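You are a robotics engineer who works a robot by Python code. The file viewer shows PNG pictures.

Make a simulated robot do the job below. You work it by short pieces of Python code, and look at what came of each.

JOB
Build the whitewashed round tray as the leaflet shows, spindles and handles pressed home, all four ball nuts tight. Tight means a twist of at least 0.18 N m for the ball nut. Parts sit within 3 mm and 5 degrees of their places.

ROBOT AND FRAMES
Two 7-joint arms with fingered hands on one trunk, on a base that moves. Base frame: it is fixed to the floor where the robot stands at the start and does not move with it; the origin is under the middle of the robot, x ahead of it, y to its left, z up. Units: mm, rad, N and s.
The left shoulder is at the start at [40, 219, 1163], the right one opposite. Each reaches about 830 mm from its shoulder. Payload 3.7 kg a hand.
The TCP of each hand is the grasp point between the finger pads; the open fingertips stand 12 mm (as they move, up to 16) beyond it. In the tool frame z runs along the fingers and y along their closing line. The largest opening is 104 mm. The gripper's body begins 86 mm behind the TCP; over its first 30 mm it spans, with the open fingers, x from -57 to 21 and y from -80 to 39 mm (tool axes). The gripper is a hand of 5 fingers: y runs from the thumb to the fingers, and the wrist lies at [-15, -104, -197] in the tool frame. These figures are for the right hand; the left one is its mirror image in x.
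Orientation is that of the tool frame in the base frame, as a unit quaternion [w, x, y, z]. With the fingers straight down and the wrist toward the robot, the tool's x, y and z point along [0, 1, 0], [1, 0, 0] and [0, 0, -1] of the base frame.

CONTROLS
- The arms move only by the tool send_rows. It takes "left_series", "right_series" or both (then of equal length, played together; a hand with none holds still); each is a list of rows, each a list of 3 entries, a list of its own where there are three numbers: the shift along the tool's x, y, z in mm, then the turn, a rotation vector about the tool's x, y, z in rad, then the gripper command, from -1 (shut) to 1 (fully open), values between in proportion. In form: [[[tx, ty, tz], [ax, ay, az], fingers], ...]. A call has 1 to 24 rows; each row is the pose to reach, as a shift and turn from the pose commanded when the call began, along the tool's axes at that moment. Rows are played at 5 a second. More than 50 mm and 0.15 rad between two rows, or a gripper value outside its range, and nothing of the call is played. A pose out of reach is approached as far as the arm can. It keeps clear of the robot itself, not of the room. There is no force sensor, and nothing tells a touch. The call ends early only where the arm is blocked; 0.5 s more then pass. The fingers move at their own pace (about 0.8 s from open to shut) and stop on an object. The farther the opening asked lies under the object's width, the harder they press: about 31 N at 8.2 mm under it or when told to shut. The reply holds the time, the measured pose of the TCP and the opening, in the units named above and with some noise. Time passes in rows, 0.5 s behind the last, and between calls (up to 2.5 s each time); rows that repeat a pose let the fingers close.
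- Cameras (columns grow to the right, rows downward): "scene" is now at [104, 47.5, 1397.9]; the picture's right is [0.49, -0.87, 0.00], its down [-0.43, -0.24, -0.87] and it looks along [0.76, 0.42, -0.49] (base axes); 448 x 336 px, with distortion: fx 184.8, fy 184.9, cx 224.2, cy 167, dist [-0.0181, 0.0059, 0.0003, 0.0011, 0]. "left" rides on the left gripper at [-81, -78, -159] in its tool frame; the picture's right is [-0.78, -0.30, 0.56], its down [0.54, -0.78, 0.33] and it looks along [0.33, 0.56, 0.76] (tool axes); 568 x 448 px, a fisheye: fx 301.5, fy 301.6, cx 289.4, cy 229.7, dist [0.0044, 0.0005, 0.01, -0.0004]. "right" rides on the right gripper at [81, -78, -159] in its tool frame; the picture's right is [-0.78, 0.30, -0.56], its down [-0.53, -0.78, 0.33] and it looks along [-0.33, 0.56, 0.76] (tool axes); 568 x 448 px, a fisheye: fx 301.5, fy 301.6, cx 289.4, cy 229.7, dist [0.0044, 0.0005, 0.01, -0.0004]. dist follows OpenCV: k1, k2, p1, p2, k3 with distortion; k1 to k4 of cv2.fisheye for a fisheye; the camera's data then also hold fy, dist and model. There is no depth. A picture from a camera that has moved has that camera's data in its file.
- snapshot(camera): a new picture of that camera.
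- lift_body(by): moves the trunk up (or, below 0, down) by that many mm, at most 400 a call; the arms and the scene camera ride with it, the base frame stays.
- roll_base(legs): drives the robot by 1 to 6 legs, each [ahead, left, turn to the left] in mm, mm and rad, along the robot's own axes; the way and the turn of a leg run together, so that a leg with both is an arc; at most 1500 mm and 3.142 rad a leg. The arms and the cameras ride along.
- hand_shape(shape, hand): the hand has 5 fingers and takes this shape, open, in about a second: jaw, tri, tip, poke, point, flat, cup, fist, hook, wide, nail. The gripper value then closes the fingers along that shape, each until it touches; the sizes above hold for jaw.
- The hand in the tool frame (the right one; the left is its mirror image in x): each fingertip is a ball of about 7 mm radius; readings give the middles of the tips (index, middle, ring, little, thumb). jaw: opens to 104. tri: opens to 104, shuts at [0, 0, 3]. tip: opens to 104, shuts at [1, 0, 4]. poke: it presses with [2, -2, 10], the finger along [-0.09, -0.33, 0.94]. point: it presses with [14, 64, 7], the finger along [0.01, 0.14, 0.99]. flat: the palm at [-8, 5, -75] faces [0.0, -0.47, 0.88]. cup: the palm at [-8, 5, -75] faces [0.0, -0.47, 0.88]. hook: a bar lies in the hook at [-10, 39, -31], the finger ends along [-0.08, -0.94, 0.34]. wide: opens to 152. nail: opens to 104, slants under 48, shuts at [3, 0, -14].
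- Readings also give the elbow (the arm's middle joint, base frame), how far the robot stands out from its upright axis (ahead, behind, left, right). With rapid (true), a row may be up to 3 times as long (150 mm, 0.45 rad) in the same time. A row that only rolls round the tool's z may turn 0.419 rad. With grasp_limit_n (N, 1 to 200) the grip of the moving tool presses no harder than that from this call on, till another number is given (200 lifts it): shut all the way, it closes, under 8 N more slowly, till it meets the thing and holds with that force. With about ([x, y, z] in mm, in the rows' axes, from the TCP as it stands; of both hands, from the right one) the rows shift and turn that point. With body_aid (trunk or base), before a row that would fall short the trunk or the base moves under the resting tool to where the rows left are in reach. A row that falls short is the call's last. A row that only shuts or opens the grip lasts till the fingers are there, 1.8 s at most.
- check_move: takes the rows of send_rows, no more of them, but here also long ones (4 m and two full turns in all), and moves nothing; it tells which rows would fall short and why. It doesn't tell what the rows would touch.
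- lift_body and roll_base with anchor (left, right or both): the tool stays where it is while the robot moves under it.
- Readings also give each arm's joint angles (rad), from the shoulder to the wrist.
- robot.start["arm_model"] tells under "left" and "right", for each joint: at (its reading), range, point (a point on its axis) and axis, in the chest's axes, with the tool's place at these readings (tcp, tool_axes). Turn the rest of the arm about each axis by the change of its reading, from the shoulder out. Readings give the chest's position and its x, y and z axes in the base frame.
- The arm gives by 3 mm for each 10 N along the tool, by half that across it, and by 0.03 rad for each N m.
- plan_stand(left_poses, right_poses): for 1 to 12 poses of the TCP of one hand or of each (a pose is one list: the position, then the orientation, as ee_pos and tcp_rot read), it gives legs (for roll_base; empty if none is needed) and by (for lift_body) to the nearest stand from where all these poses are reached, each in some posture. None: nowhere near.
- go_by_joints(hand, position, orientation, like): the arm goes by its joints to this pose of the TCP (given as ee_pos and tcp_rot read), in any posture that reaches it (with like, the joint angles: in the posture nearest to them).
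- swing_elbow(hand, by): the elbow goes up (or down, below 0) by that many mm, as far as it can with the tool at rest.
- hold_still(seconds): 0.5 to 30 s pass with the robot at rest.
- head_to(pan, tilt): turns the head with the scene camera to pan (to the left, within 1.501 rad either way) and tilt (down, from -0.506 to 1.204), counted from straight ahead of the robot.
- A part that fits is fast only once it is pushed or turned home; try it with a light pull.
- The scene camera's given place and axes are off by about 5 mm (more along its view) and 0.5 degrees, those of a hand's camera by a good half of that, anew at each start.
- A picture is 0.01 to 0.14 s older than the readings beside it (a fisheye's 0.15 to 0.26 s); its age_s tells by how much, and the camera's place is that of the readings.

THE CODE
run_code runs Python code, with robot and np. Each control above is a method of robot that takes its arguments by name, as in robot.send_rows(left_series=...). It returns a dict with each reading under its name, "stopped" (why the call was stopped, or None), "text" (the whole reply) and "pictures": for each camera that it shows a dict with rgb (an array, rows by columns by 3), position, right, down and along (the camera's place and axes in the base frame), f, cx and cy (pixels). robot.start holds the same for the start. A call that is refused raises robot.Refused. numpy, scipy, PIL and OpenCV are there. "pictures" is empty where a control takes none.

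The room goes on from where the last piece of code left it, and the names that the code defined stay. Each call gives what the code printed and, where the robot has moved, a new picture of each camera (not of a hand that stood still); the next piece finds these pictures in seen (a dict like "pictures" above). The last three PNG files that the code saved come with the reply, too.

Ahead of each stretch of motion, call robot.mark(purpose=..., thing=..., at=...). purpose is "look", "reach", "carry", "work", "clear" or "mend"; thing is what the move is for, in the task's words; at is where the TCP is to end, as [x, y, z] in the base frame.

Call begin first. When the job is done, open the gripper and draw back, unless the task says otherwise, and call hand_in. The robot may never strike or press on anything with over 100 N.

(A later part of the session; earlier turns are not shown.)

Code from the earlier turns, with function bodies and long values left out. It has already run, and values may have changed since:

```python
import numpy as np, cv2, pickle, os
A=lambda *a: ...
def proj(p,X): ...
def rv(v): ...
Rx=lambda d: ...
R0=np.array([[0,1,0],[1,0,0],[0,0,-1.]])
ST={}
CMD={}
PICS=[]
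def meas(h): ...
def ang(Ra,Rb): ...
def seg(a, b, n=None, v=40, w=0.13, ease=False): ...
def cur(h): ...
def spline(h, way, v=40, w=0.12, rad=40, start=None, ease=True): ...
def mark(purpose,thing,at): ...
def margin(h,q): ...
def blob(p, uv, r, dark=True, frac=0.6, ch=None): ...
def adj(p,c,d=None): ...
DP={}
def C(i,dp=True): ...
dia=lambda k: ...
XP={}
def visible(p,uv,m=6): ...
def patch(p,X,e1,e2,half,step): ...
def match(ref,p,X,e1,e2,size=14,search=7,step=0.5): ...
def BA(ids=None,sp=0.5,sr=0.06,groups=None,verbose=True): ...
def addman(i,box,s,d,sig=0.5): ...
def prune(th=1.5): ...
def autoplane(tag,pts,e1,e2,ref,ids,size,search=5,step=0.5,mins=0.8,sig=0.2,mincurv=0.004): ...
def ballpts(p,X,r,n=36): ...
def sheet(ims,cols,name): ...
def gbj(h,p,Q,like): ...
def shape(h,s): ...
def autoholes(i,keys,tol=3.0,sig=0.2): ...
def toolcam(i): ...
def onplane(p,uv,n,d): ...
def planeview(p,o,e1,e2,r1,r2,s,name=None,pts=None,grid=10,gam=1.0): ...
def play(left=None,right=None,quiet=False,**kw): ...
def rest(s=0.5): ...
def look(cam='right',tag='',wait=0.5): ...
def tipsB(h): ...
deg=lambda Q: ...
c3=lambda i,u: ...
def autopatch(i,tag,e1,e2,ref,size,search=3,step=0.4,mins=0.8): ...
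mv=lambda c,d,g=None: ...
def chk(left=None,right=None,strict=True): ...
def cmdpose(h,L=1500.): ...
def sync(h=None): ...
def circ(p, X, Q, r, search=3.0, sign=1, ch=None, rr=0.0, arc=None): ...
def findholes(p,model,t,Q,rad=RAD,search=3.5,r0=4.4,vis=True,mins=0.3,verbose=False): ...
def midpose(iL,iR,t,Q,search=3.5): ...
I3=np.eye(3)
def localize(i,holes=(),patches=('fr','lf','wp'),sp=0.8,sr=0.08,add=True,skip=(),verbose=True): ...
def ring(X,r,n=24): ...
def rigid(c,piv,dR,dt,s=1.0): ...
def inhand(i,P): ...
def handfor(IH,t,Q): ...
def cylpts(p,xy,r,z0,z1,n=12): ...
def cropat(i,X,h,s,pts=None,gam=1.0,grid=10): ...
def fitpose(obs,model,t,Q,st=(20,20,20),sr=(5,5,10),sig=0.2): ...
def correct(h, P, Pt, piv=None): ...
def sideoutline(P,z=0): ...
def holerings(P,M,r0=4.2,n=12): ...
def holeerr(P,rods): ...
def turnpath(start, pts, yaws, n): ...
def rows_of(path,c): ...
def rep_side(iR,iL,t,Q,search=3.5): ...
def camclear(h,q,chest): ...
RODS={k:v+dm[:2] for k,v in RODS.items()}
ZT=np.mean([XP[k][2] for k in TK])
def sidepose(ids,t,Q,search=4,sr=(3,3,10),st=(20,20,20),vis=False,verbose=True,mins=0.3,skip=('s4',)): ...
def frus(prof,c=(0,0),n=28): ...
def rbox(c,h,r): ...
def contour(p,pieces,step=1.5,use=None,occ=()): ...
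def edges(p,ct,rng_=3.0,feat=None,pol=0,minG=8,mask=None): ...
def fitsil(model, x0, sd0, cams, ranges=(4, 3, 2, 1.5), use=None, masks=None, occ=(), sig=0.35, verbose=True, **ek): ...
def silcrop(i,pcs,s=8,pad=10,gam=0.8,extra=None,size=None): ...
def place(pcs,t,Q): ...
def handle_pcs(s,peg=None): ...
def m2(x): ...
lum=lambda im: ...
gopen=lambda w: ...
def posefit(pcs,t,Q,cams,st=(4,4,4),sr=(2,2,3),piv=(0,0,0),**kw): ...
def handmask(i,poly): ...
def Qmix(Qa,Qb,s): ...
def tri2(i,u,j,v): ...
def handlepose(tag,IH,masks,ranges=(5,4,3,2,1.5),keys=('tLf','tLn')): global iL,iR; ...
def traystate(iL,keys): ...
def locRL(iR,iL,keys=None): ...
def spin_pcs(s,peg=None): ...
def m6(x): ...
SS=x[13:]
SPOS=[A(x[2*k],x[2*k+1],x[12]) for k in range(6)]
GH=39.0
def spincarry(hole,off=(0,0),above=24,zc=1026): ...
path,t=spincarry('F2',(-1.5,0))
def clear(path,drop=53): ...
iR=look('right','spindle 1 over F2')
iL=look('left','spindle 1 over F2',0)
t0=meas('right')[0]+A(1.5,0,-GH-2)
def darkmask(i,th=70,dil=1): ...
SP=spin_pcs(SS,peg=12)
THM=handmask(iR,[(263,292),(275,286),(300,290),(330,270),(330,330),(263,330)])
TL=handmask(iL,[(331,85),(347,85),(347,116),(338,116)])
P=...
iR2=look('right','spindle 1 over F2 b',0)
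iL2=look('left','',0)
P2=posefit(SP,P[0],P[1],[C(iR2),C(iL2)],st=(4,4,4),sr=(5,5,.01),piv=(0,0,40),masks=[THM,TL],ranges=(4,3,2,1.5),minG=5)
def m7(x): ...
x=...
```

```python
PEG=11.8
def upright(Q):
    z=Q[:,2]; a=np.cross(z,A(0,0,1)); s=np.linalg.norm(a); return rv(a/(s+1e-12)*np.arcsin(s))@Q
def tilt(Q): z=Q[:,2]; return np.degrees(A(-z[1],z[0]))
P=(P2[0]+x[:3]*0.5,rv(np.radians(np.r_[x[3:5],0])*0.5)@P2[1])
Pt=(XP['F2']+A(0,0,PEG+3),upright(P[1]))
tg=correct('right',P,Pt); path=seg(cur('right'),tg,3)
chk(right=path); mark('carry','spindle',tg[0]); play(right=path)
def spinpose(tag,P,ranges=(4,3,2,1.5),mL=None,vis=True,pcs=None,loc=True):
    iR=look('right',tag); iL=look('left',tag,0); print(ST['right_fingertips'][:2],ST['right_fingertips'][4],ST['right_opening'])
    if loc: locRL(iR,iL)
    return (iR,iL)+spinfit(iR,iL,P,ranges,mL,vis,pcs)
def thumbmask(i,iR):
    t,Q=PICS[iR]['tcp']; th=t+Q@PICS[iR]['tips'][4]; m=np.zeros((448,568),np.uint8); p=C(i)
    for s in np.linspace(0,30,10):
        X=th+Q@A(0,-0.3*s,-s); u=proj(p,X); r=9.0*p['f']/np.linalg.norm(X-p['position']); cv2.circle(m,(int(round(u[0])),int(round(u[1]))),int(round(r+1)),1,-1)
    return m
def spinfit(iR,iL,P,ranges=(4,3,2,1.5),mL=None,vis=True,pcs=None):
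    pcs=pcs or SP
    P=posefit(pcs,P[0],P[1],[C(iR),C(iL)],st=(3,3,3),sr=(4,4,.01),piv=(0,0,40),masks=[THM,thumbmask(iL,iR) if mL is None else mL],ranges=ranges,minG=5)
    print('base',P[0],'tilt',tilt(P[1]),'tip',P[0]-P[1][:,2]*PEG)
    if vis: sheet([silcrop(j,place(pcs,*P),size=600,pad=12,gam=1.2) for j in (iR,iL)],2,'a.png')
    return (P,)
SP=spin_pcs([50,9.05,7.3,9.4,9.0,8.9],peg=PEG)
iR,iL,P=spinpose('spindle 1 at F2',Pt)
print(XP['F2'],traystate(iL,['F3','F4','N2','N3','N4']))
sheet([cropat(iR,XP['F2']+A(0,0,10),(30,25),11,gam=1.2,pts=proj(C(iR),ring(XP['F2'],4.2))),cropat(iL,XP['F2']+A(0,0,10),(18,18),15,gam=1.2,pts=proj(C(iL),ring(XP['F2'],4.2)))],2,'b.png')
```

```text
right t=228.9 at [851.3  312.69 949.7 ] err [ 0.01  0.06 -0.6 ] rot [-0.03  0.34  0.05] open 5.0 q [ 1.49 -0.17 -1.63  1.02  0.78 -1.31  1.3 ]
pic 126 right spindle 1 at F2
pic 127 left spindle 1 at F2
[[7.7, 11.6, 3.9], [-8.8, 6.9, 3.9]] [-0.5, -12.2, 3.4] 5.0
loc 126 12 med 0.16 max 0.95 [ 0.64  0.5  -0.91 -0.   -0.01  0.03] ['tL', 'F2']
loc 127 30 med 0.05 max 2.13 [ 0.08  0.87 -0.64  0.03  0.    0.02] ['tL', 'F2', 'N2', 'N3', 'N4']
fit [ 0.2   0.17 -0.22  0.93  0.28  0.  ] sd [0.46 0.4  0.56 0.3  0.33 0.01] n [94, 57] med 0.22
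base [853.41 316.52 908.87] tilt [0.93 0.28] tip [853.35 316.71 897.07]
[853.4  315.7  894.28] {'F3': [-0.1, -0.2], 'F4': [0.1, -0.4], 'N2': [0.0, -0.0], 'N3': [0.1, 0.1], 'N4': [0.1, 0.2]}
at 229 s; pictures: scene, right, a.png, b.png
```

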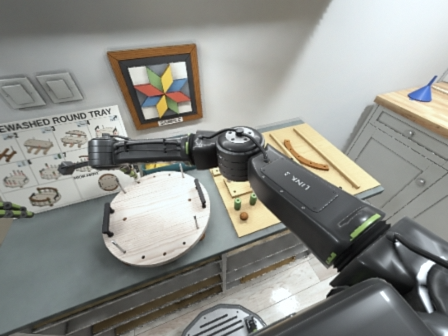

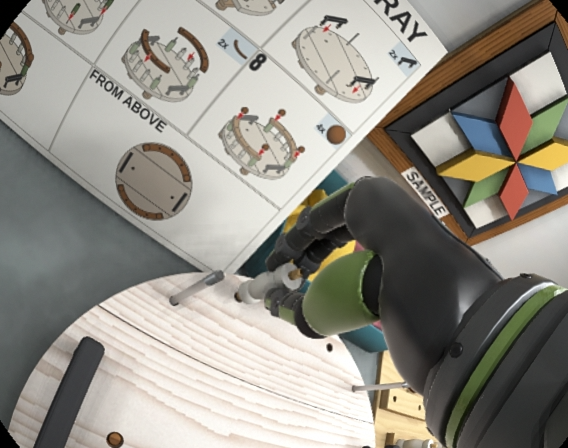

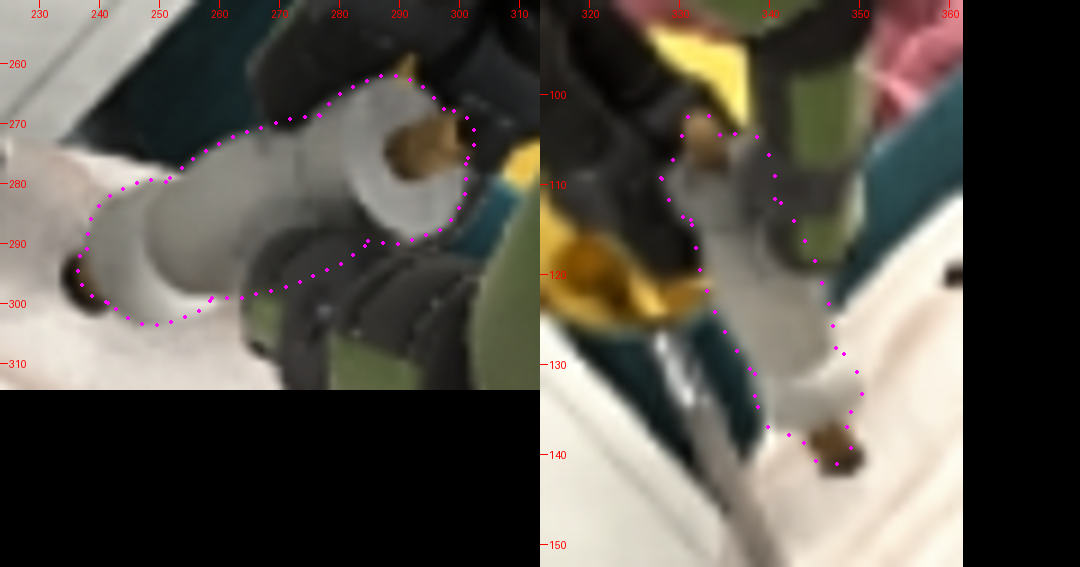

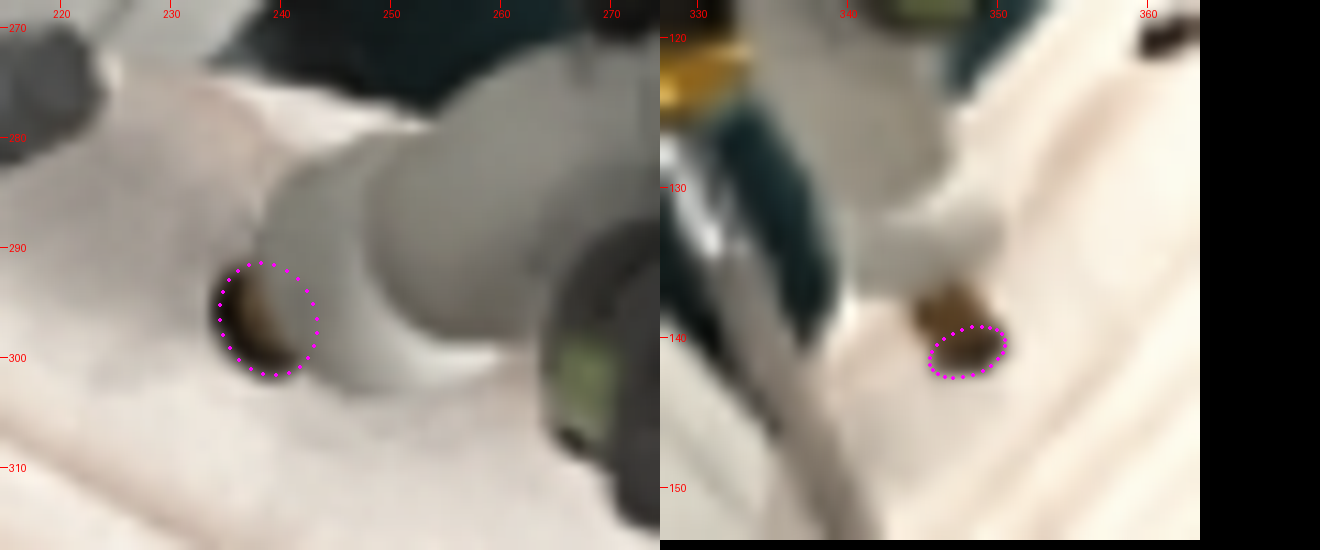

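```python
Pt=(XP['F2']+A(0,0.4,PEG+1),upright(P[1])); tg=correct('right',P,Pt)
path=[tg]+seg(tg,mv(tg,(0,0,-PEG-1-3)),4)
chk(right=path); mark('work','spindle',path[-1][0]); play(right=path)
iR,iL,P=spinpose('spindle 1 pushed',(XP['F2']+A(0,0,1),upright(P[1])),pcs=SP[:4])
print(traystate(iL,['F3','F4','N2','N3','N4','tL']))
```

```text
right t=230.8 at [851.61 313.21 935.6 ] err [0.53 0.33 2.84] rot [ 0.05 -0.39 -0.02] open 5.1 q [ 1.46 -0.19 -1.65  1.    0.74 -1.3   1.31]
pic 128 right spindle 1 pushed
pic 129 left spindle 1 pushed
[[7.7, 11.6, 3.9], [-8.8, 6.9, 3.9]] [-0.5, -12.2, 3.4] 5.1
loc 128 7 med 0.11 max 0.16 [-0.69  1.22  0.02  0.06  0.02  0.01] []
loc 129 31 med 0.05 max 2.14 [ 0.03  0.81 -0.69  0.02 -0.01  0.03] ['tL', 'N2', 'N3', 'N4']
fit [-0.47  0.61  0.01 -0.43 -0.56  0.  ] sd [0.49 0.43 0.59 0.32 0.35 0.01] n [90, 49] med 0.21
base [853.32 316.01 895.3 ] tilt [-0.43 -0.56] tip [853.43 315.92 883.5 ]
{'F3': [-0.0, -0.2], 'F4': [0.2, -0.4], 'N2': [0.0, -0.0], 'N3': [0.0, 0.1], 'N4': [0.1, 0.1], 'tL': [0.4, -0.2]}
at 231 s; pictures: scene, right, a.png
```

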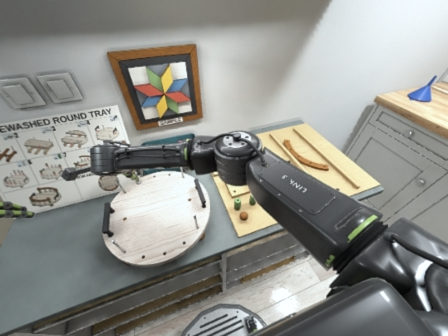

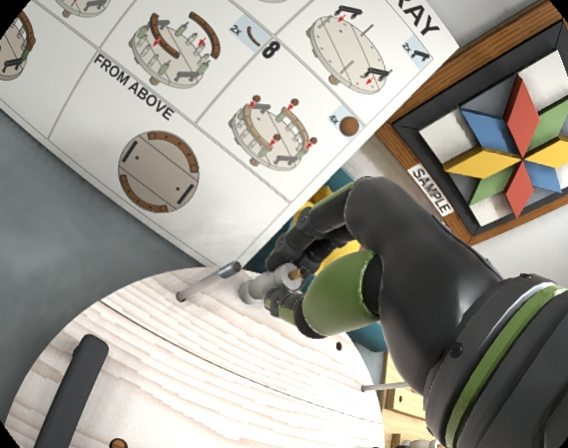

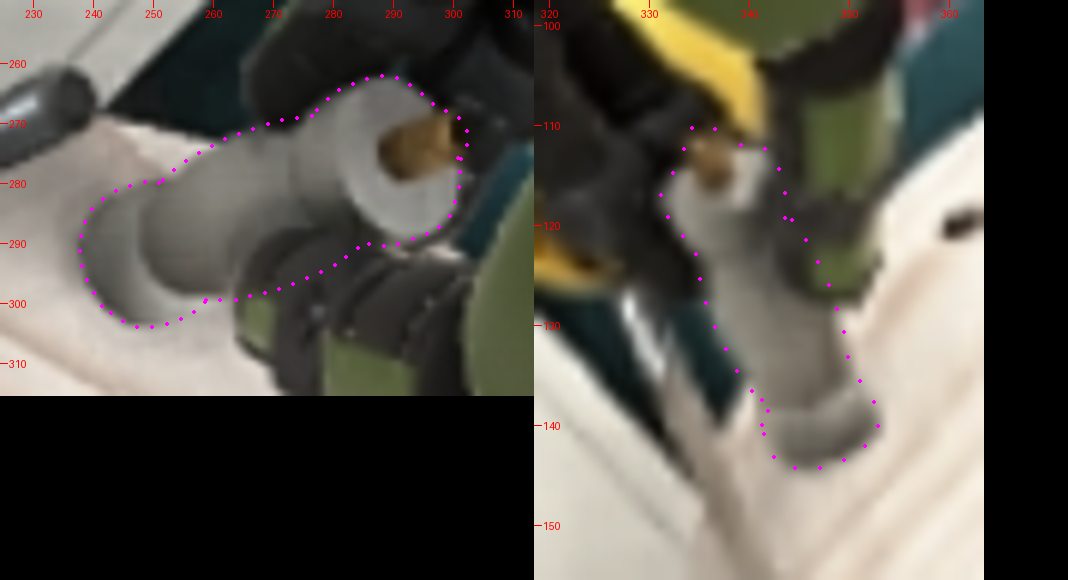

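```python
c=cur('right'); mark('work','spindle',c[0]+A(0,0,-3))
play(right=[mv(c,(0,0,-1.5)),mv(c,(0,0,-3))])
iLp=look('left','spindle 1 pressed'); DP[iLp]=DP[iL]; print(meas('right')[0],traystate(iLp,['F3','F4','N2','N3','N4','tL']))
mark('work','spindle',c[0]+A(0,0,6))
play(right=[mv(c,(0,0,1)),mv(c,(0,0,4)),mv(c,(0,0,6))])
iR3,iL3,P3=spinpose('spindle 1 pull',(P[0]+A(0,0,2),P[1]),pcs=SP[:4],vis=False)
print(traystate(iL3,['F3','F4','N2','N3','N4','tL']))
sheet([cropat(j,XP['F2']+A(0,-10,10),(30,30),8,gam=1.3) for j in (iL,iLp,iL3)],3,'a.png')
```

```text
right t=231.8 at [851.8  313.14 935.4 ] err [0.71 0.26 5.64] rot [ 0.05 -0.39 -0.02] open 5.0 q [ 1.46 -0.19 -1.65  1.    0.74 -1.3   1.31]
pic 130 left spindle 1 pressed
[851.85 313.01 935.4 ] {'F3': [-0.1, 0.6], 'F4': [-0.0, 0.4], 'N2': [0.0, 0.5], 'N3': [-0.0, 0.6], 'N4': [0.1, 0.7], 'tL': [0.5, 0.3]}
right t=233.2 at [850.58 313.61 939.3 ] err [-0.5   0.73  0.54] rot [-0.05 -0.04 -0.04] open 4.5 q [ 1.46 -0.19 -1.64  1.    0.75 -1.31  1.31]
pic 131 right spindle 1 pull
pic 132 left spindle 1 pull
[[9.1, 10.6, 3.7], [-7.7, 6.2, 3.6]] [0.2, -11.3, 3.0] 4.5
loc 131 7 med 0.06 max 0.22 [ 0.76  0.38 -0.21  0.   -0.01  0.01] []
loc 132 33 med 0.05 max 2.23 [-0.22  0.32  0.31 -0.03 -0.01 -0.02] ['tL', 'F3', 'F4', 'N2', 'N3', 'N4']
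fit [-0.06  0.47 -0.15  0.51 -0.82 -0.  ] sd [0.48 0.41 0.6  0.3  0.33 0.01] n [89, 50] med 0.22
base [853.83 316.84 897.16] tilt [ 0.08 -1.38] tip [854.11 316.85 885.36]
{'F3': [-0.7, -0.6], 'F4': [-0.8, -0.6], 'N2': [0.0, 0.1], 'N3': [0.0, 0.1], 'N4': [0.1, 0.1], 'tL': [0.5, -0.1]}
at 234 s; pictures: scene, a.png
```

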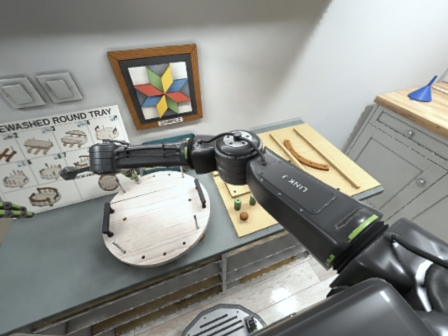

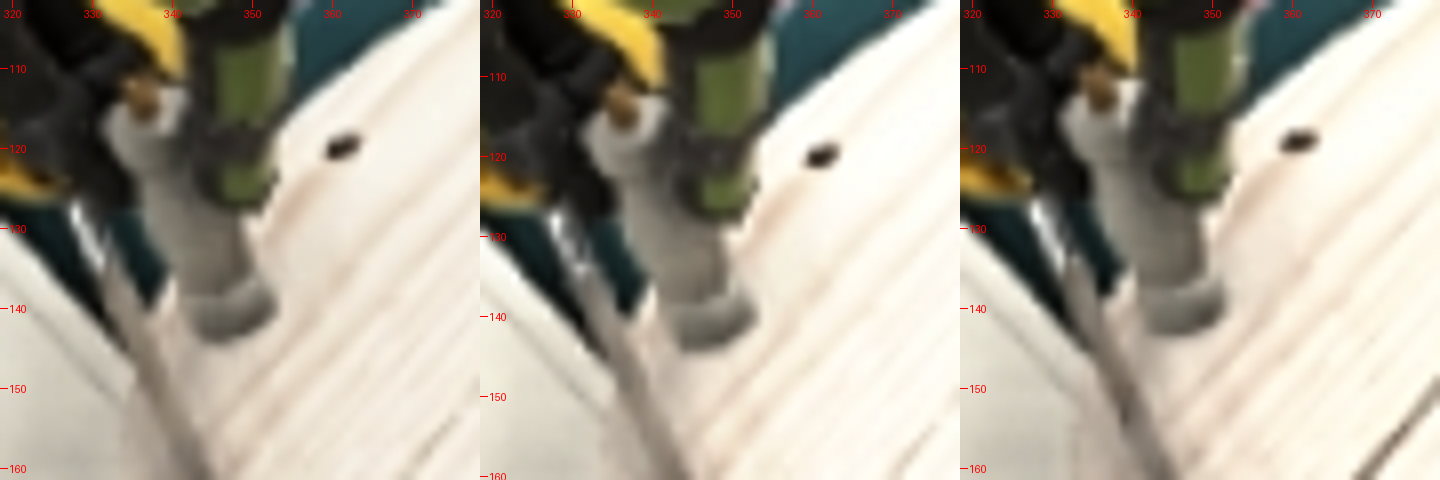

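```python
def release_to(g,dz=-3.0,w=38,zc=992,R=R0,thing='spindle',nxt='spindle',wn=38):
    c=cur('right'); a=mv(c,(0,0,dz)); b=(a[0],a[1],gopen(w))
    mark('clear',thing,a[0]+A(0,0,40)); play(right=[a,b],quiet=True)
    d=(g-a[0])*A(1,1,0); d/=np.linalg.norm(d)
    path=spline('right',[(a[0]+A(0,0,32),a[1]),(A(*(a[0]+d*15)[:2],zc),Qmix(a[1],R,.3)),(A(*(g-d*60)[:2],zc),R,gopen(wn)),(g+A(0,0,42),R),(g+A(0,0,20),R)],v=42,rad=22)
    path+=seg(path[-1],(g,R,gopen(wn)),2)
    clear(path,11); chk(right=path); mark('reach',nxt,g); play(right=path)
g=SPOS[4]+A(-2.2,0,GH+3.3)
release_to(g)
i=look('right','at spindle 2'); iL=look('left','spindle 1 done',0); print(tipsB('right')[[0,1,4]])
localize(i,['F4','N2','N3','g1','g2','g3','g4','tR'],patches=()); localize(iL,['tL','N2','N3','N4'],patches=('lf','wp'),add=False); print(traystate(iL,['F3','F4','N2','N3','N4','tL']))
sheet([silcrop(i,place(SP[:4],SPOS[4],I3),size=600,pad=40),silcrop(iL,place(SP[:4],XP['F2'],I3),size=600,pad=15,gam=1.2)],2,'a.png')
```

```text
FL 57 zbot 945; FR 23 zbot 981; NL 240 zbot 978; NR 175 zbot 981; handle 981.0
right t=239.6 at [719.77 -71.81 906.3 ] err [ 1.   -0.15  1.55] rot [-0.32  0.06 -0.06] open 38.1 q [ 1.29  1.16 -1.54  2.1   0.78 -1.1   1.13]
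pic 133 right at spindle 2
pic 134 left spindle 1 done
[[745.09 -62.39 901.72]
 [745.97 -80.89 902.52]
 [692.28 -72.73 903.03]]
loc 133 4 med 0.16 max 0.28 [-0.06  0.3  -0.15  0.01  0.    0.02] ['g1', 'g2', 'g3', 'g4']
loc 134 31 med 0.04 max 2.18 [-0.36  0.81  0.31 -0.03 -0.06 -0.02] ['tL', 'N2', 'N3', 'N4']
{'F3': [-0.0, 0.1], 'F4': [0.0, -0.0], 'N2': [0.0, 0.1], 'N3': [-0.0, 0.1], 'N4': [-0.0, -0.0], 'tL': [0.5, -0.3]}
at 240 s; pictures: scene, right, a.png
```

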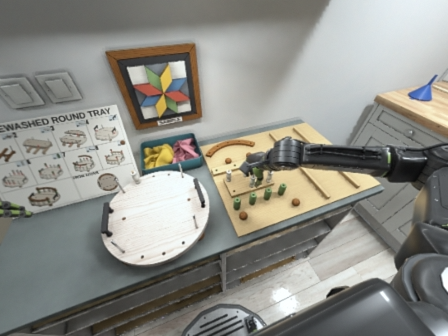

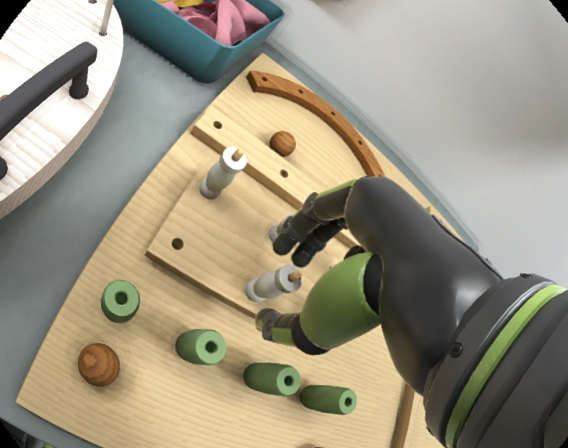

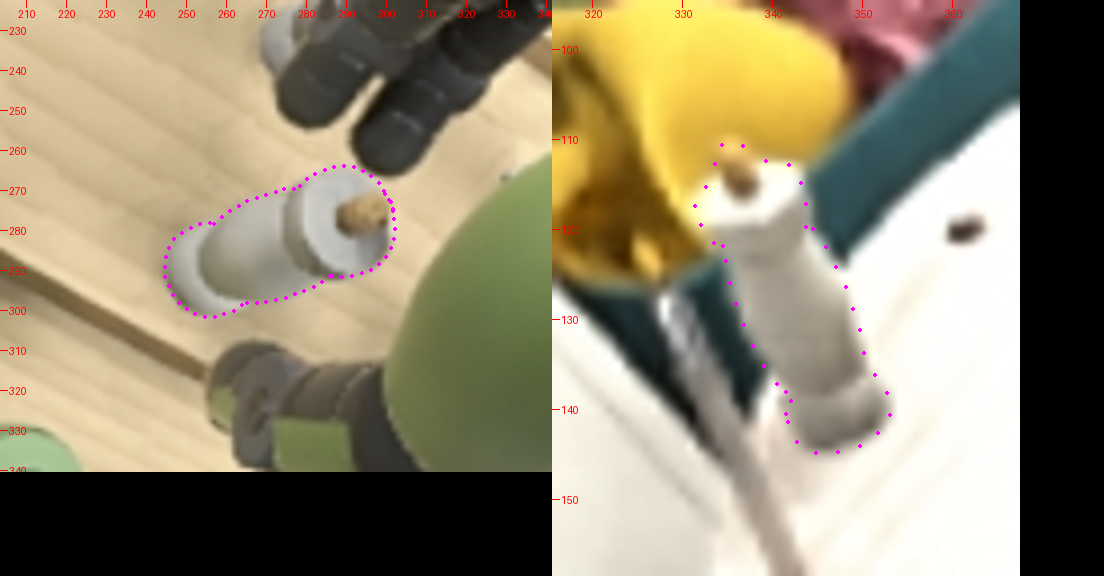

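```python
TKL=['tL','N2','N3','N4','F3','F4']
def locRL(iR,iL,keys=None):
    keys=keys or TKL
    localize(iR,keys+['g1','g2'],patches=('lf',),add=False); localize(iL,[k for k in keys if k!='tR'],patches=('lf','wp'),add=False)
def spintake(hole,n,above=19):
    c=cur('right'); mark('reach','spindle',c[0]); play(right=[(c[0],c[1],-1.0)],grasp_limit_n=10,quiet=True); print(ST['right_opening'],ST['right_fingertips'])
    path,t=spincarry(hole,(-1.5,0),above); clear(path); chk(right=path); mark('carry','spindle',t); play(right=path)
    t0=meas('right')[0]+A(0,1,-GH-1.5)
    return spinpose('spindle %d over %s'%(n,hole),(t0,I3),ranges=(6,5,4,3,2,1.5))
TKL=['tL','N2','N3','N4','F4']
iR,iL,P=spintake('F3',2)
```

```text
8.9 [[10.3, 9.3, 3.2], [-9.0, 10.6, 3.6], [-25.4, -7.1, -61.1], [-35.4, -7.8, -67.8], [0.2, -11.0, 1.8]]
FL 108 zbot 902; FR 4 zbot 973; NL 268 zbot 934; NR 188 zbot 973; handle 973.0
right t=246.6 at [864.62 262.27 956.5 ] err [2.12 0.77 1.22] rot [-0.32  0.06 -0.06] open 8.2 q [ 1.5  -0.01 -1.55  1.1   0.9  -1.28  1.2 ]
pic 135 right spindle 2 over F3
pic 136 left spindle 2 over F3
[[9.3, 8.8, 3.4], [-9.0, 10.6, 3.6]] [-1.8, -10.8, 3.3] 8.2
loc 135 7 med 0.29 max 0.38 [-0.18 -0.52  1.06 -0.   -0.   -0.08] ['tL']
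loc 136 30 med 0.06 max 2.07 [-1.39  0.44 -0.57 -0.02  0.03  0.  ] ['tL', 'N2', 'N3', 'N4']
fit [ 1.05 -1.16 -1.05  1.96  1.72  0.  ] sd [0.34 0.31 0.55 0.26 0.26 0.01] n [82, 55] med 0.31
base [864.47 263.48 914.99] tilt [1.96 1.72] tip [864.11 263.88 903.2 ]
at 247 s; pictures: scene, right, a.png
```

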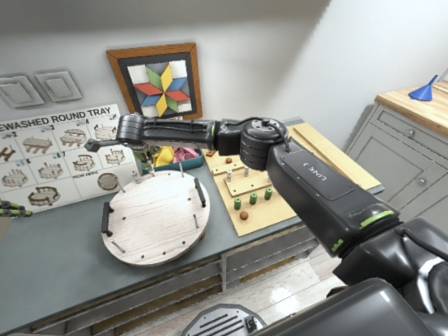

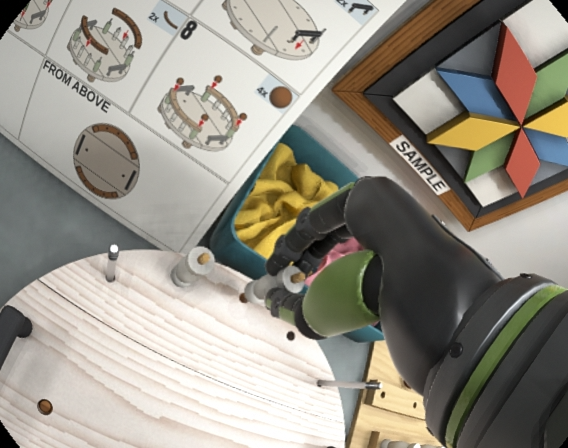

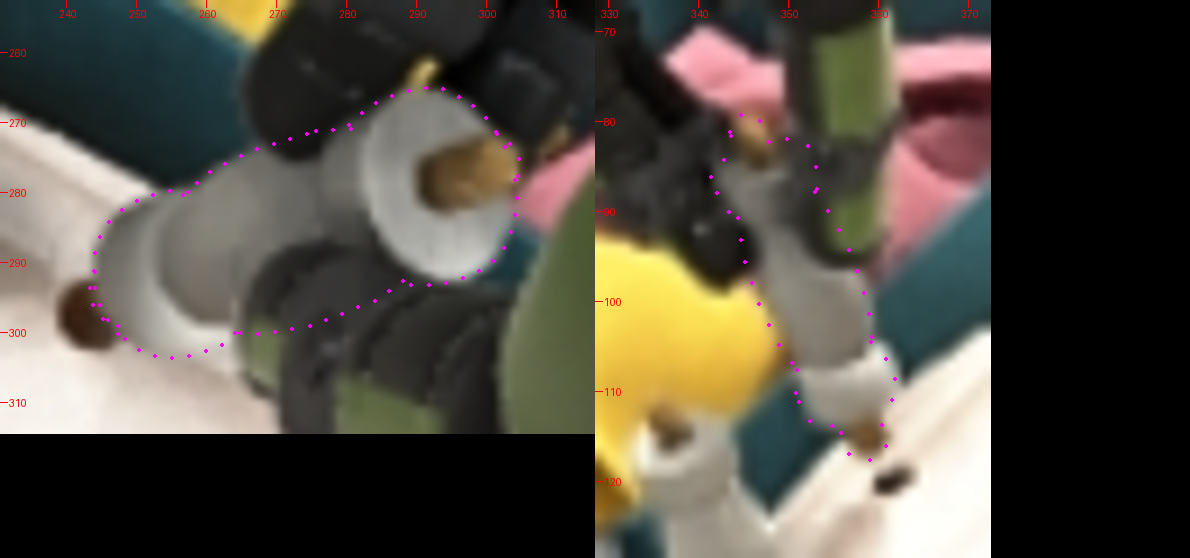

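```python
def spinalign(hole,P,n,h=2.5):
    Pt=(XP[hole]+A(0,0,PEG+h),upright(P[1])); tg=correct('right',P,Pt); path=seg(cur('right'),tg,2 if ang(tg[1],CMD['right'][1])<0.1 else 3)
    chk(right=path); mark('carry','spindle',tg[0]); play(right=path)
    iR,iL,P=spinpose('spindle %d at %s'%(n,hole),Pt); print('hole',XP[hole],'err',(P[0]-P[1][:,2]*PEG-XP[hole]))
    X=XP[hole]; sheet([cropat(iR,X+A(0,0,6),(24,20),13,gam=1.2,pts=proj(C(iR),ring(X,4.2))),cropat(iL,X+A(0,0,8),(18,16),16,gam=1.2,pts=proj(C(iL),ring(X,4.2)))],2,'b.png')
    return iR,iL,P
iR,iL,P=spinalign('F3',P,2)
```

```text
right t=247.8 at [860.69 261.53 949.4 ] err [-0.13  0.63  0.56] rot [-0.09  0.04  0.12] open 8.3 q [ 1.49 -0.01 -1.58  1.12  0.86 -1.29  1.23]
pic 137 right spindle 2 at F3
pic 138 left spindle 2 at F3
[[9.3, 8.8, 3.4], [-9.0, 10.6, 3.6]] [-0.5, -10.6, 2.6] 8.3
loc 137 6 med 0.18 max 0.52 [ 0.41  0.76 -1.   -0.   -0.02  0.01] ['tL']
loc 138 29 med 0.06 max 2.09 [-1.36  0.49 -0.58 -0.02  0.03 -0.  ] ['tL', 'N2', 'N3', 'N4']
fit [ 0.66 -0.43 -0.78 -0.11  0.62  0.  ] sd [0.41 0.37 0.62 0.26 0.3  0.01] n [87, 56] med 0.33
base [864.22 261.   907.81] tilt [-0.11  0.62] tip [864.09 260.98 896.01]
hole [864.   261.5  894.28] err [ 0.09 -0.52  1.73]
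at 248 s; pictures: scene, right, a.png, b.png
```

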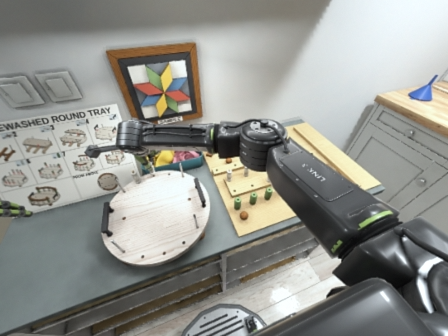

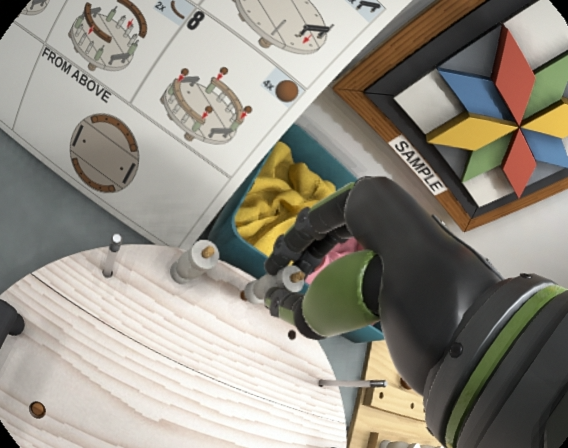

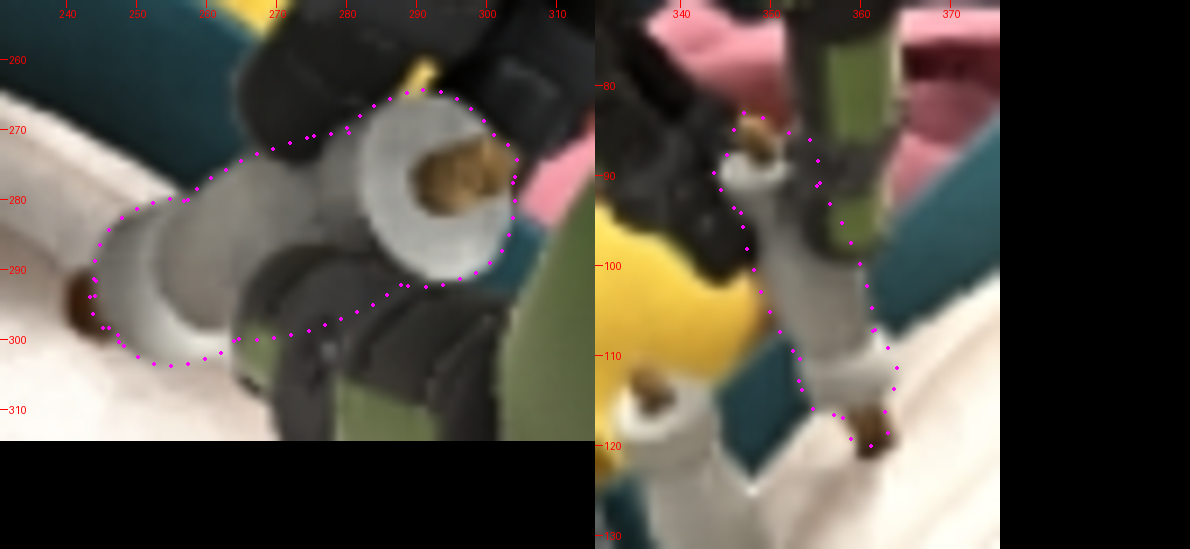

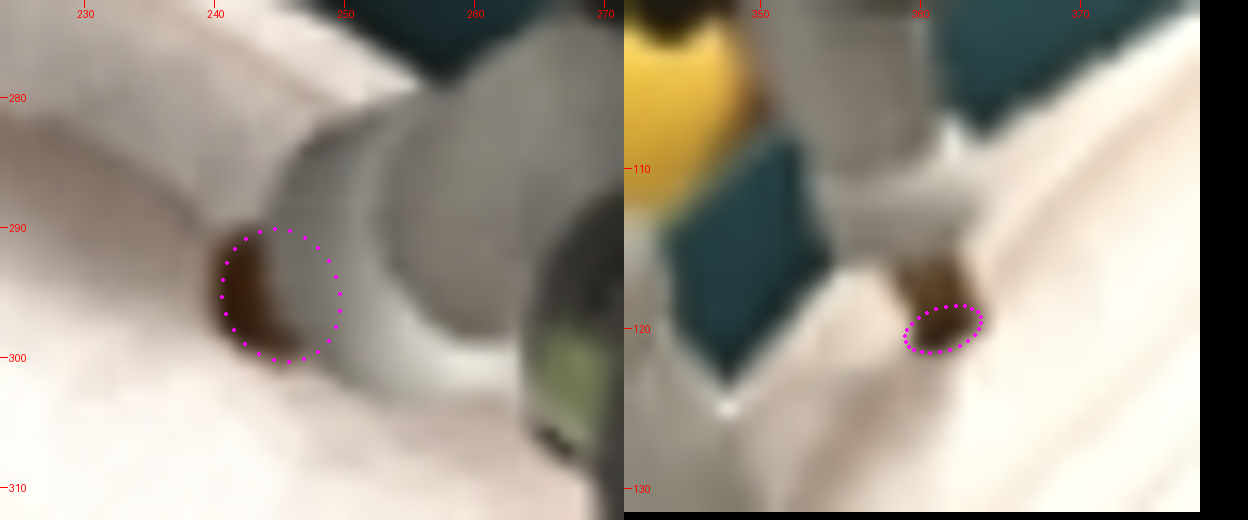

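```python
def spininsert(hole,P,n,off=(0,0),keys=None,press=6.0,pull=2.8):
    Pt=(XP[hole]+A(off[0],off[1],PEG+0.8),upright(P[1])); tg=correct('right',P,Pt); z0=meas('right')[0][2]-CMD['right'][0][2]
    home=mv(tg,(0,0,-PEG-0.8)); mark('work','spindle',home[0])
    play(right=[tg,mv(tg,(0,0,-3.5)),mv(tg,(0,0,-7))]); e=meas('right')[0][2]-CMD['right'][0][2]-z0
    if e>2.2: print('resists',e); return None
    play(right=seg(cur('right'),mv(home,(0,0,-press)),4)); e=meas('right')[0][2]-CMD['right'][0][2]-z0; print('give',e)
    iR,iL,P=spinpose('spindle %d pressed'%n,(XP[hole]+A(0,0,.5),Pt[1]),pcs=SP[:4]); s0=traystate(iL,keys or TKL); print(s0)
    if P[0][2]>ZT+2.2 or e<3: print('not home?'); return None
    c=cur('right'); up=mv(c,(0,0,e+pull)); mark('work','spindle',up[0]); play(right=seg(c,up,3))
    iR3,iL3,P3=spinpose('spindle %d pull'%n,(P[0]+A(0,0,2),P[1]),pcs=SP[:4],vis=False); print(traystate(iL3,keys or TKL))
    sheet([cropat(j,XP[hole]+A(0,0,10),(45,32),7,gam=1.6) for j in (iL,iL3)]+[cropat(j,XP[hole]+A(0,0,10),(45,32),7,gam=1.3) for j in (iR,iR3)],2,'b.png')
    return iR3,iL3,P3
o=spininsert('F3',P,2,(0,0.4))
```

```text
right t=249.2 at [860.27 262.65 940.9 ] err [0.11 0.93 0.02] rot [0.1  0.03 0.04] open 8.3 q [ 1.48 -0.   -1.59  1.14  0.83 -1.28  1.25]
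right t=250.3 at [861.21 261.76 935.7 ] err [1.05 0.03 6.42] rot [ 0.33 -0.5   0.06] open 8.8 q [ 1.46 -0.01 -1.59  1.13  0.81 -1.26  1.26]
give 5.965976678287575
pic 139 right spindle 2 pressed
pic 140 left spindle 2 pressed
[[9.3, 8.8, 3.4], [-8.9, 10.6, 3.3]] [-0.5, -10.6, 2.6] 8.9
loc 139 5 med 0.21 max 0.44 [ 0.21  0.92  1.13  0.05 -0.02 -0.02] ['tL']
loc 140 30 med 0.07 max 2.05 [ 0.05 -0.    0.09  0.03 -0.07 -0.04] ['tL', 'N2', 'N3', 'N4', 'F4']
fit [-0.65  1.02  0.53 -0.22 -0.38  0.  ] sd [0.42 0.37 0.62 0.29 0.31 0.01] n [79, 48] med 0.27
base [863.62 262.37 895.31] tilt [-0.22 -0.38] tip [863.7  262.32 883.51]
{'tL': [0.5, -0.3], 'N2': [-0.0, 0.0], 'N3': [-0.0, 0.1], 'N4': [0.1, 0.2], 'F4': [0.1, -0.1]}
right t=251.6 at [861.17 261.66 936.6 ] err [ 1.01 -0.06 -1.44] rot [0.13 0.19 0.04] open 8.4 q [ 1.46 -0.   -1.59  1.14  0.82 -1.28  1.25]
pic 141 right spindle 2 pull
pic 142 left spindle 2 pull
[[9.3, 8.8, 3.4], [-8.9, 10.6, 3.3]] [-0.5, -10.6, 2.6] 8.4
loc 141 5 med 0.16 max 0.57 [ 0.54  0.95 -0.78  0.02 -0.01 -0.03] ['tL']
loc 142 30 med 0.05 max 2.12 [ 0.02  0.79 -0.3   0.04 -0.01 -0.01] ['tL', 'N2', 'N3', 'N4', 'F4']
fit [-1.07 -0.28 -0.87  0.01 -0.81  0.  ] sd [0.39 0.34 0.56 0.28 0.31 0.01] n [79, 46] med 0.22
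base [863.12 262.09 896.45] tilt [-0.22 -1.2 ] tip [863.36 262.05 884.66]
{'tL': [0.3, -0.1], 'N2': [-0.0, 0.0], 'N3': [-0.0, 0.1], 'N4': [0.0, 0.1], 'F4': [0.2, -0.7]}
at 252 s; pictures: scene, right, a.png, b.png
```

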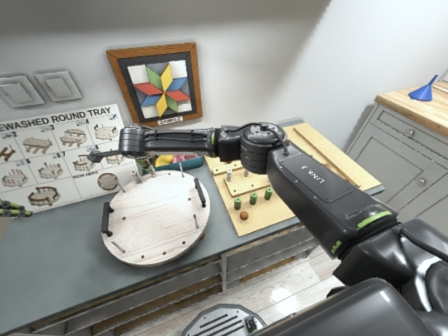

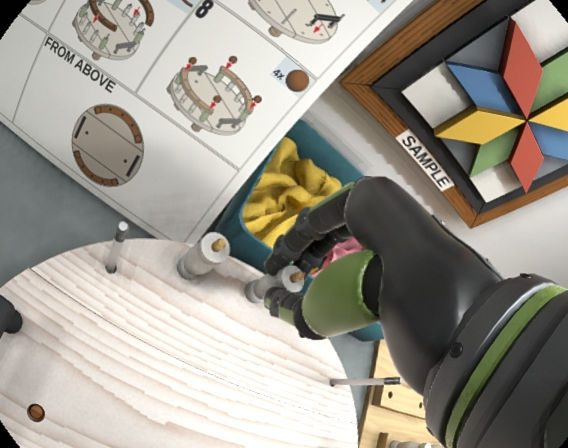

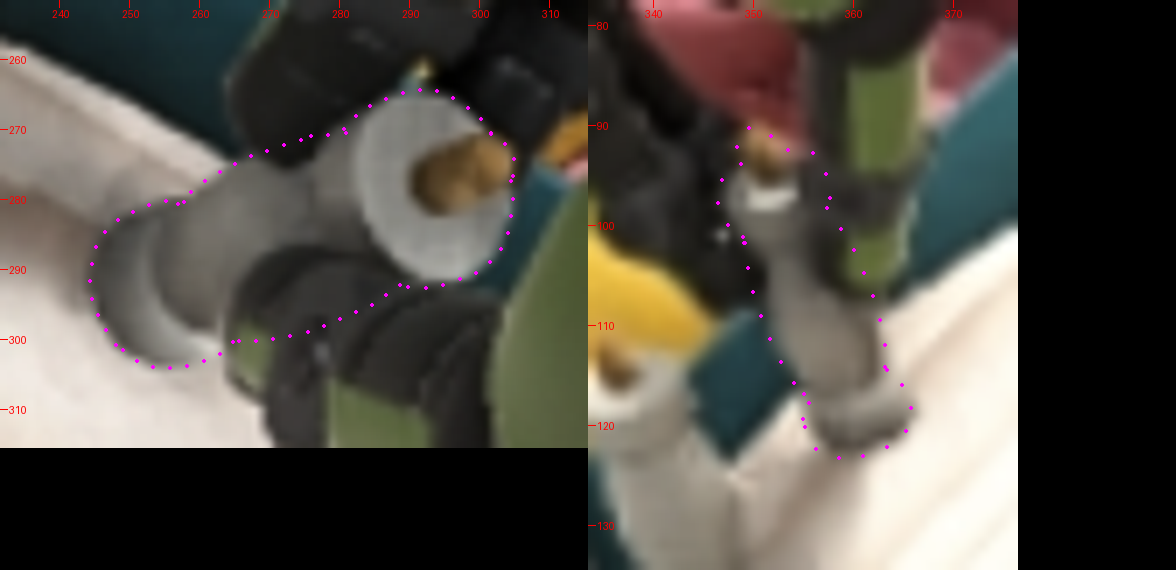

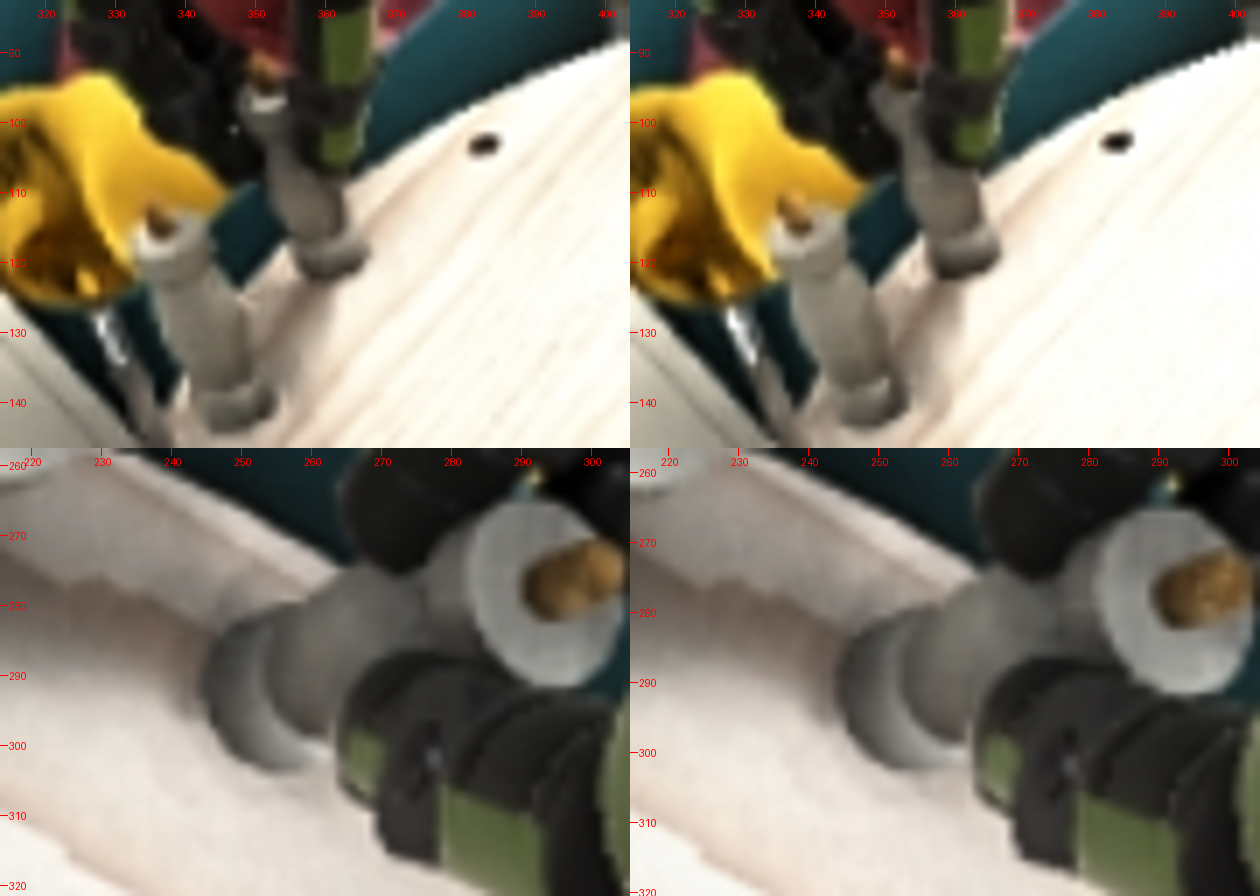

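```python
g=SPOS[5]+A(-2.2,0,GH+3.0)
release_to(g,dz=-2.8,zc=996)
i=look('right','at spindle 3'); iL=look('left','spindle 2 done',0); print(tipsB('right')[[0,1,4]])
localize(i,['g1','g2','g3','g4','tR'],patches=()); localize(iL,['tL','N2','N3','N4'],patches=('lf','wp'),add=False); print(traystate(iL,['F4','N2','N3','N4','tL']))
sheet([silcrop(i,place(SP[:4],SPOS[5],I3),size=600,pad=40),silcrop(iL,place(SP[:4],XP['F2'],I3)+place(SP[:4],XP['F3'],I3),size=600,pad=15,gam=1.2)],2,'a.png')
```

```text
FL 108 zbot 944; FR 2 zbot 985; NL 266 zbot 944; NR 199 zbot 985; handle 985.0
right t=258.0 at [ 718.12 -141.13  905.3 ] err [-0.61  0.6   0.85] rot [-0.06  0.09 -0.06] open 39.6 q [ 1.29  1.32 -1.55  2.03  0.88 -0.93  0.94]
pic 143 right at spindle 3
pic 144 left spindle 2 done
[[ 744.03 -132.72  900.95]
 [ 744.61 -150.52  900.87]
 [ 690.83 -140.46  902.44]]
loc 143 3 med 0.18 max 0.25 [-0.46  0.73  0.16  0.02  0.01  0.01] ['g1', 'g2', 'g3']
loc 144 31 med 0.05 max 2.10 [ 0.29  1.4  -0.07  0.03 -0.09 -0.03] ['tL', 'N2', 'N3', 'N4']
{'F4': [0.2, -0.2], 'N2': [-0.0, 0.1], 'N3': [0.0, 0.0], 'N4': [0.1, -0.0], 'tL': [0.6, -0.5]}
at 259 s; pictures: scene, right, a.png
```

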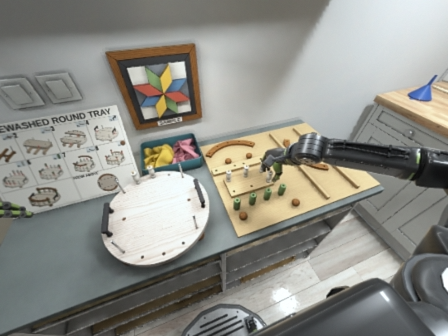

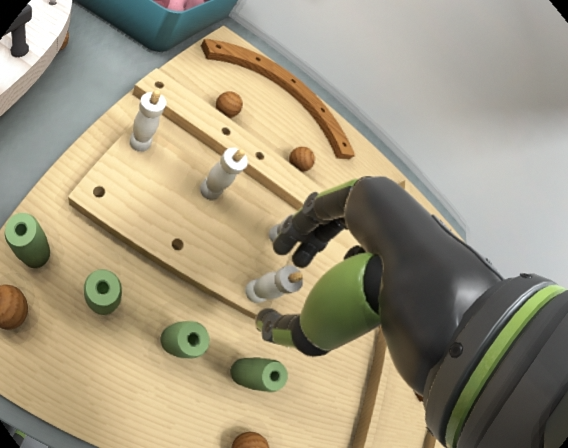

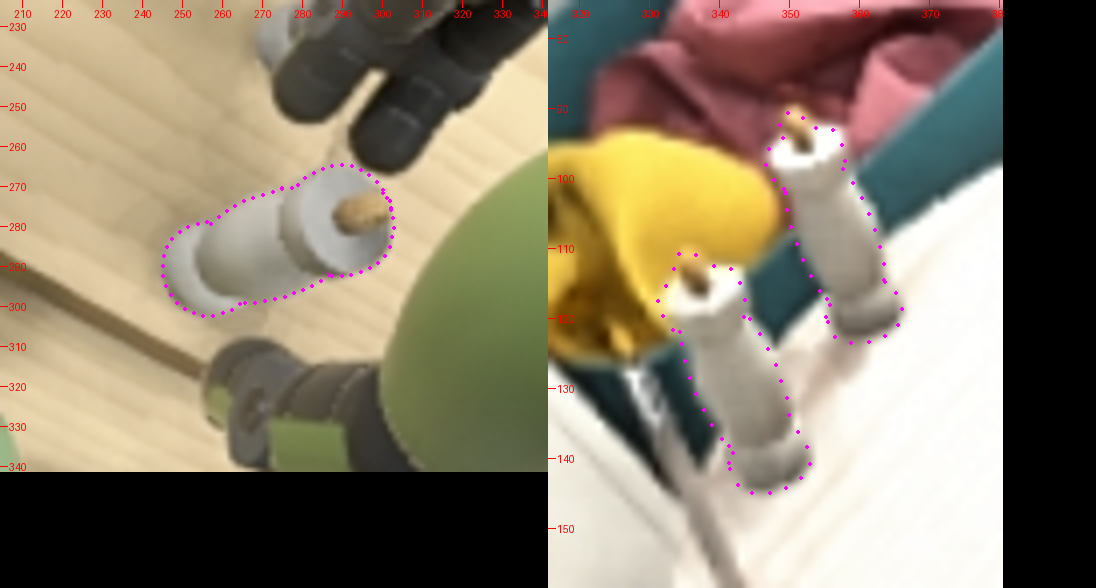

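```python
def spincarry(hole,off=(0,0),above=24,zc=1033):
    c=cur('right'); t=XP[hole]+A(off[0],off[1],GH+3+above)
    up=seg(c,mv(c,(0,0,24)),3)
    d=(t-c[0])*A(1,1,0); d/=np.linalg.norm(d)
    path=up+spline('right',[(c[0]+A(0,0,55),None),(A(*(c[0]+d*70)[:2],zc),None),(A(*(t-d*12)[:2],zc),None),(t+A(0,0,30),None),(t,None)],start=up[-1],v=42,rad=22)
    return path,t
TKL=['tL','N2','N3','N4']
iR,iL,P=spintake('F4',3,above=18)
```

```text
8.3 [[9.1, 7.6, 3.8], [-7.8, 11.0, 4.1], [-25.5, -7.9, -61.4], [-35.3, -8.0, -67.2], [-0.1, -11.7, 2.0]]
FL 158 zbot 901; FR 10 zbot 980; NL 284 zbot 901; NR 206 zbot 980; handle 980.0
right t=264.7 at [851.89 207.06 954.2 ] err [-0.01 -0.04 -0.08] rot [-0.16  0.03 -0.06] open 8.1 q [ 1.5   0.18 -1.56  1.33  0.9  -1.3   1.24]
pic 145 right spindle 3 over F4
pic 146 left spindle 3 over F4
[[9.1, 7.6, 3.8], [-8.7, 10.4, 4.3]] [-0.1, -11.7, 2.0] 8.1
loc 145 4 med 0.11 max 0.22 [ 0.47 -0.75  0.51  0.   -0.02 -0.03] []
loc 146 31 med 0.05 max 2.20 [ 0.25  0.89 -0.38 -0.07 -0.03  0.11] ['tL', 'N2', 'N3', 'N4']
fit [0.18 0.81 0.22 0.29 3.11 0.  ] sd [0.34 0.32 0.57 0.25 0.26 0.01] n [88, 52] med 0.25
base [849.9  209.08 913.98] tilt [0.29 3.11] tip [849.26 209.14 902.2 ]
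at 265 s; pictures: scene, right, a.png
```

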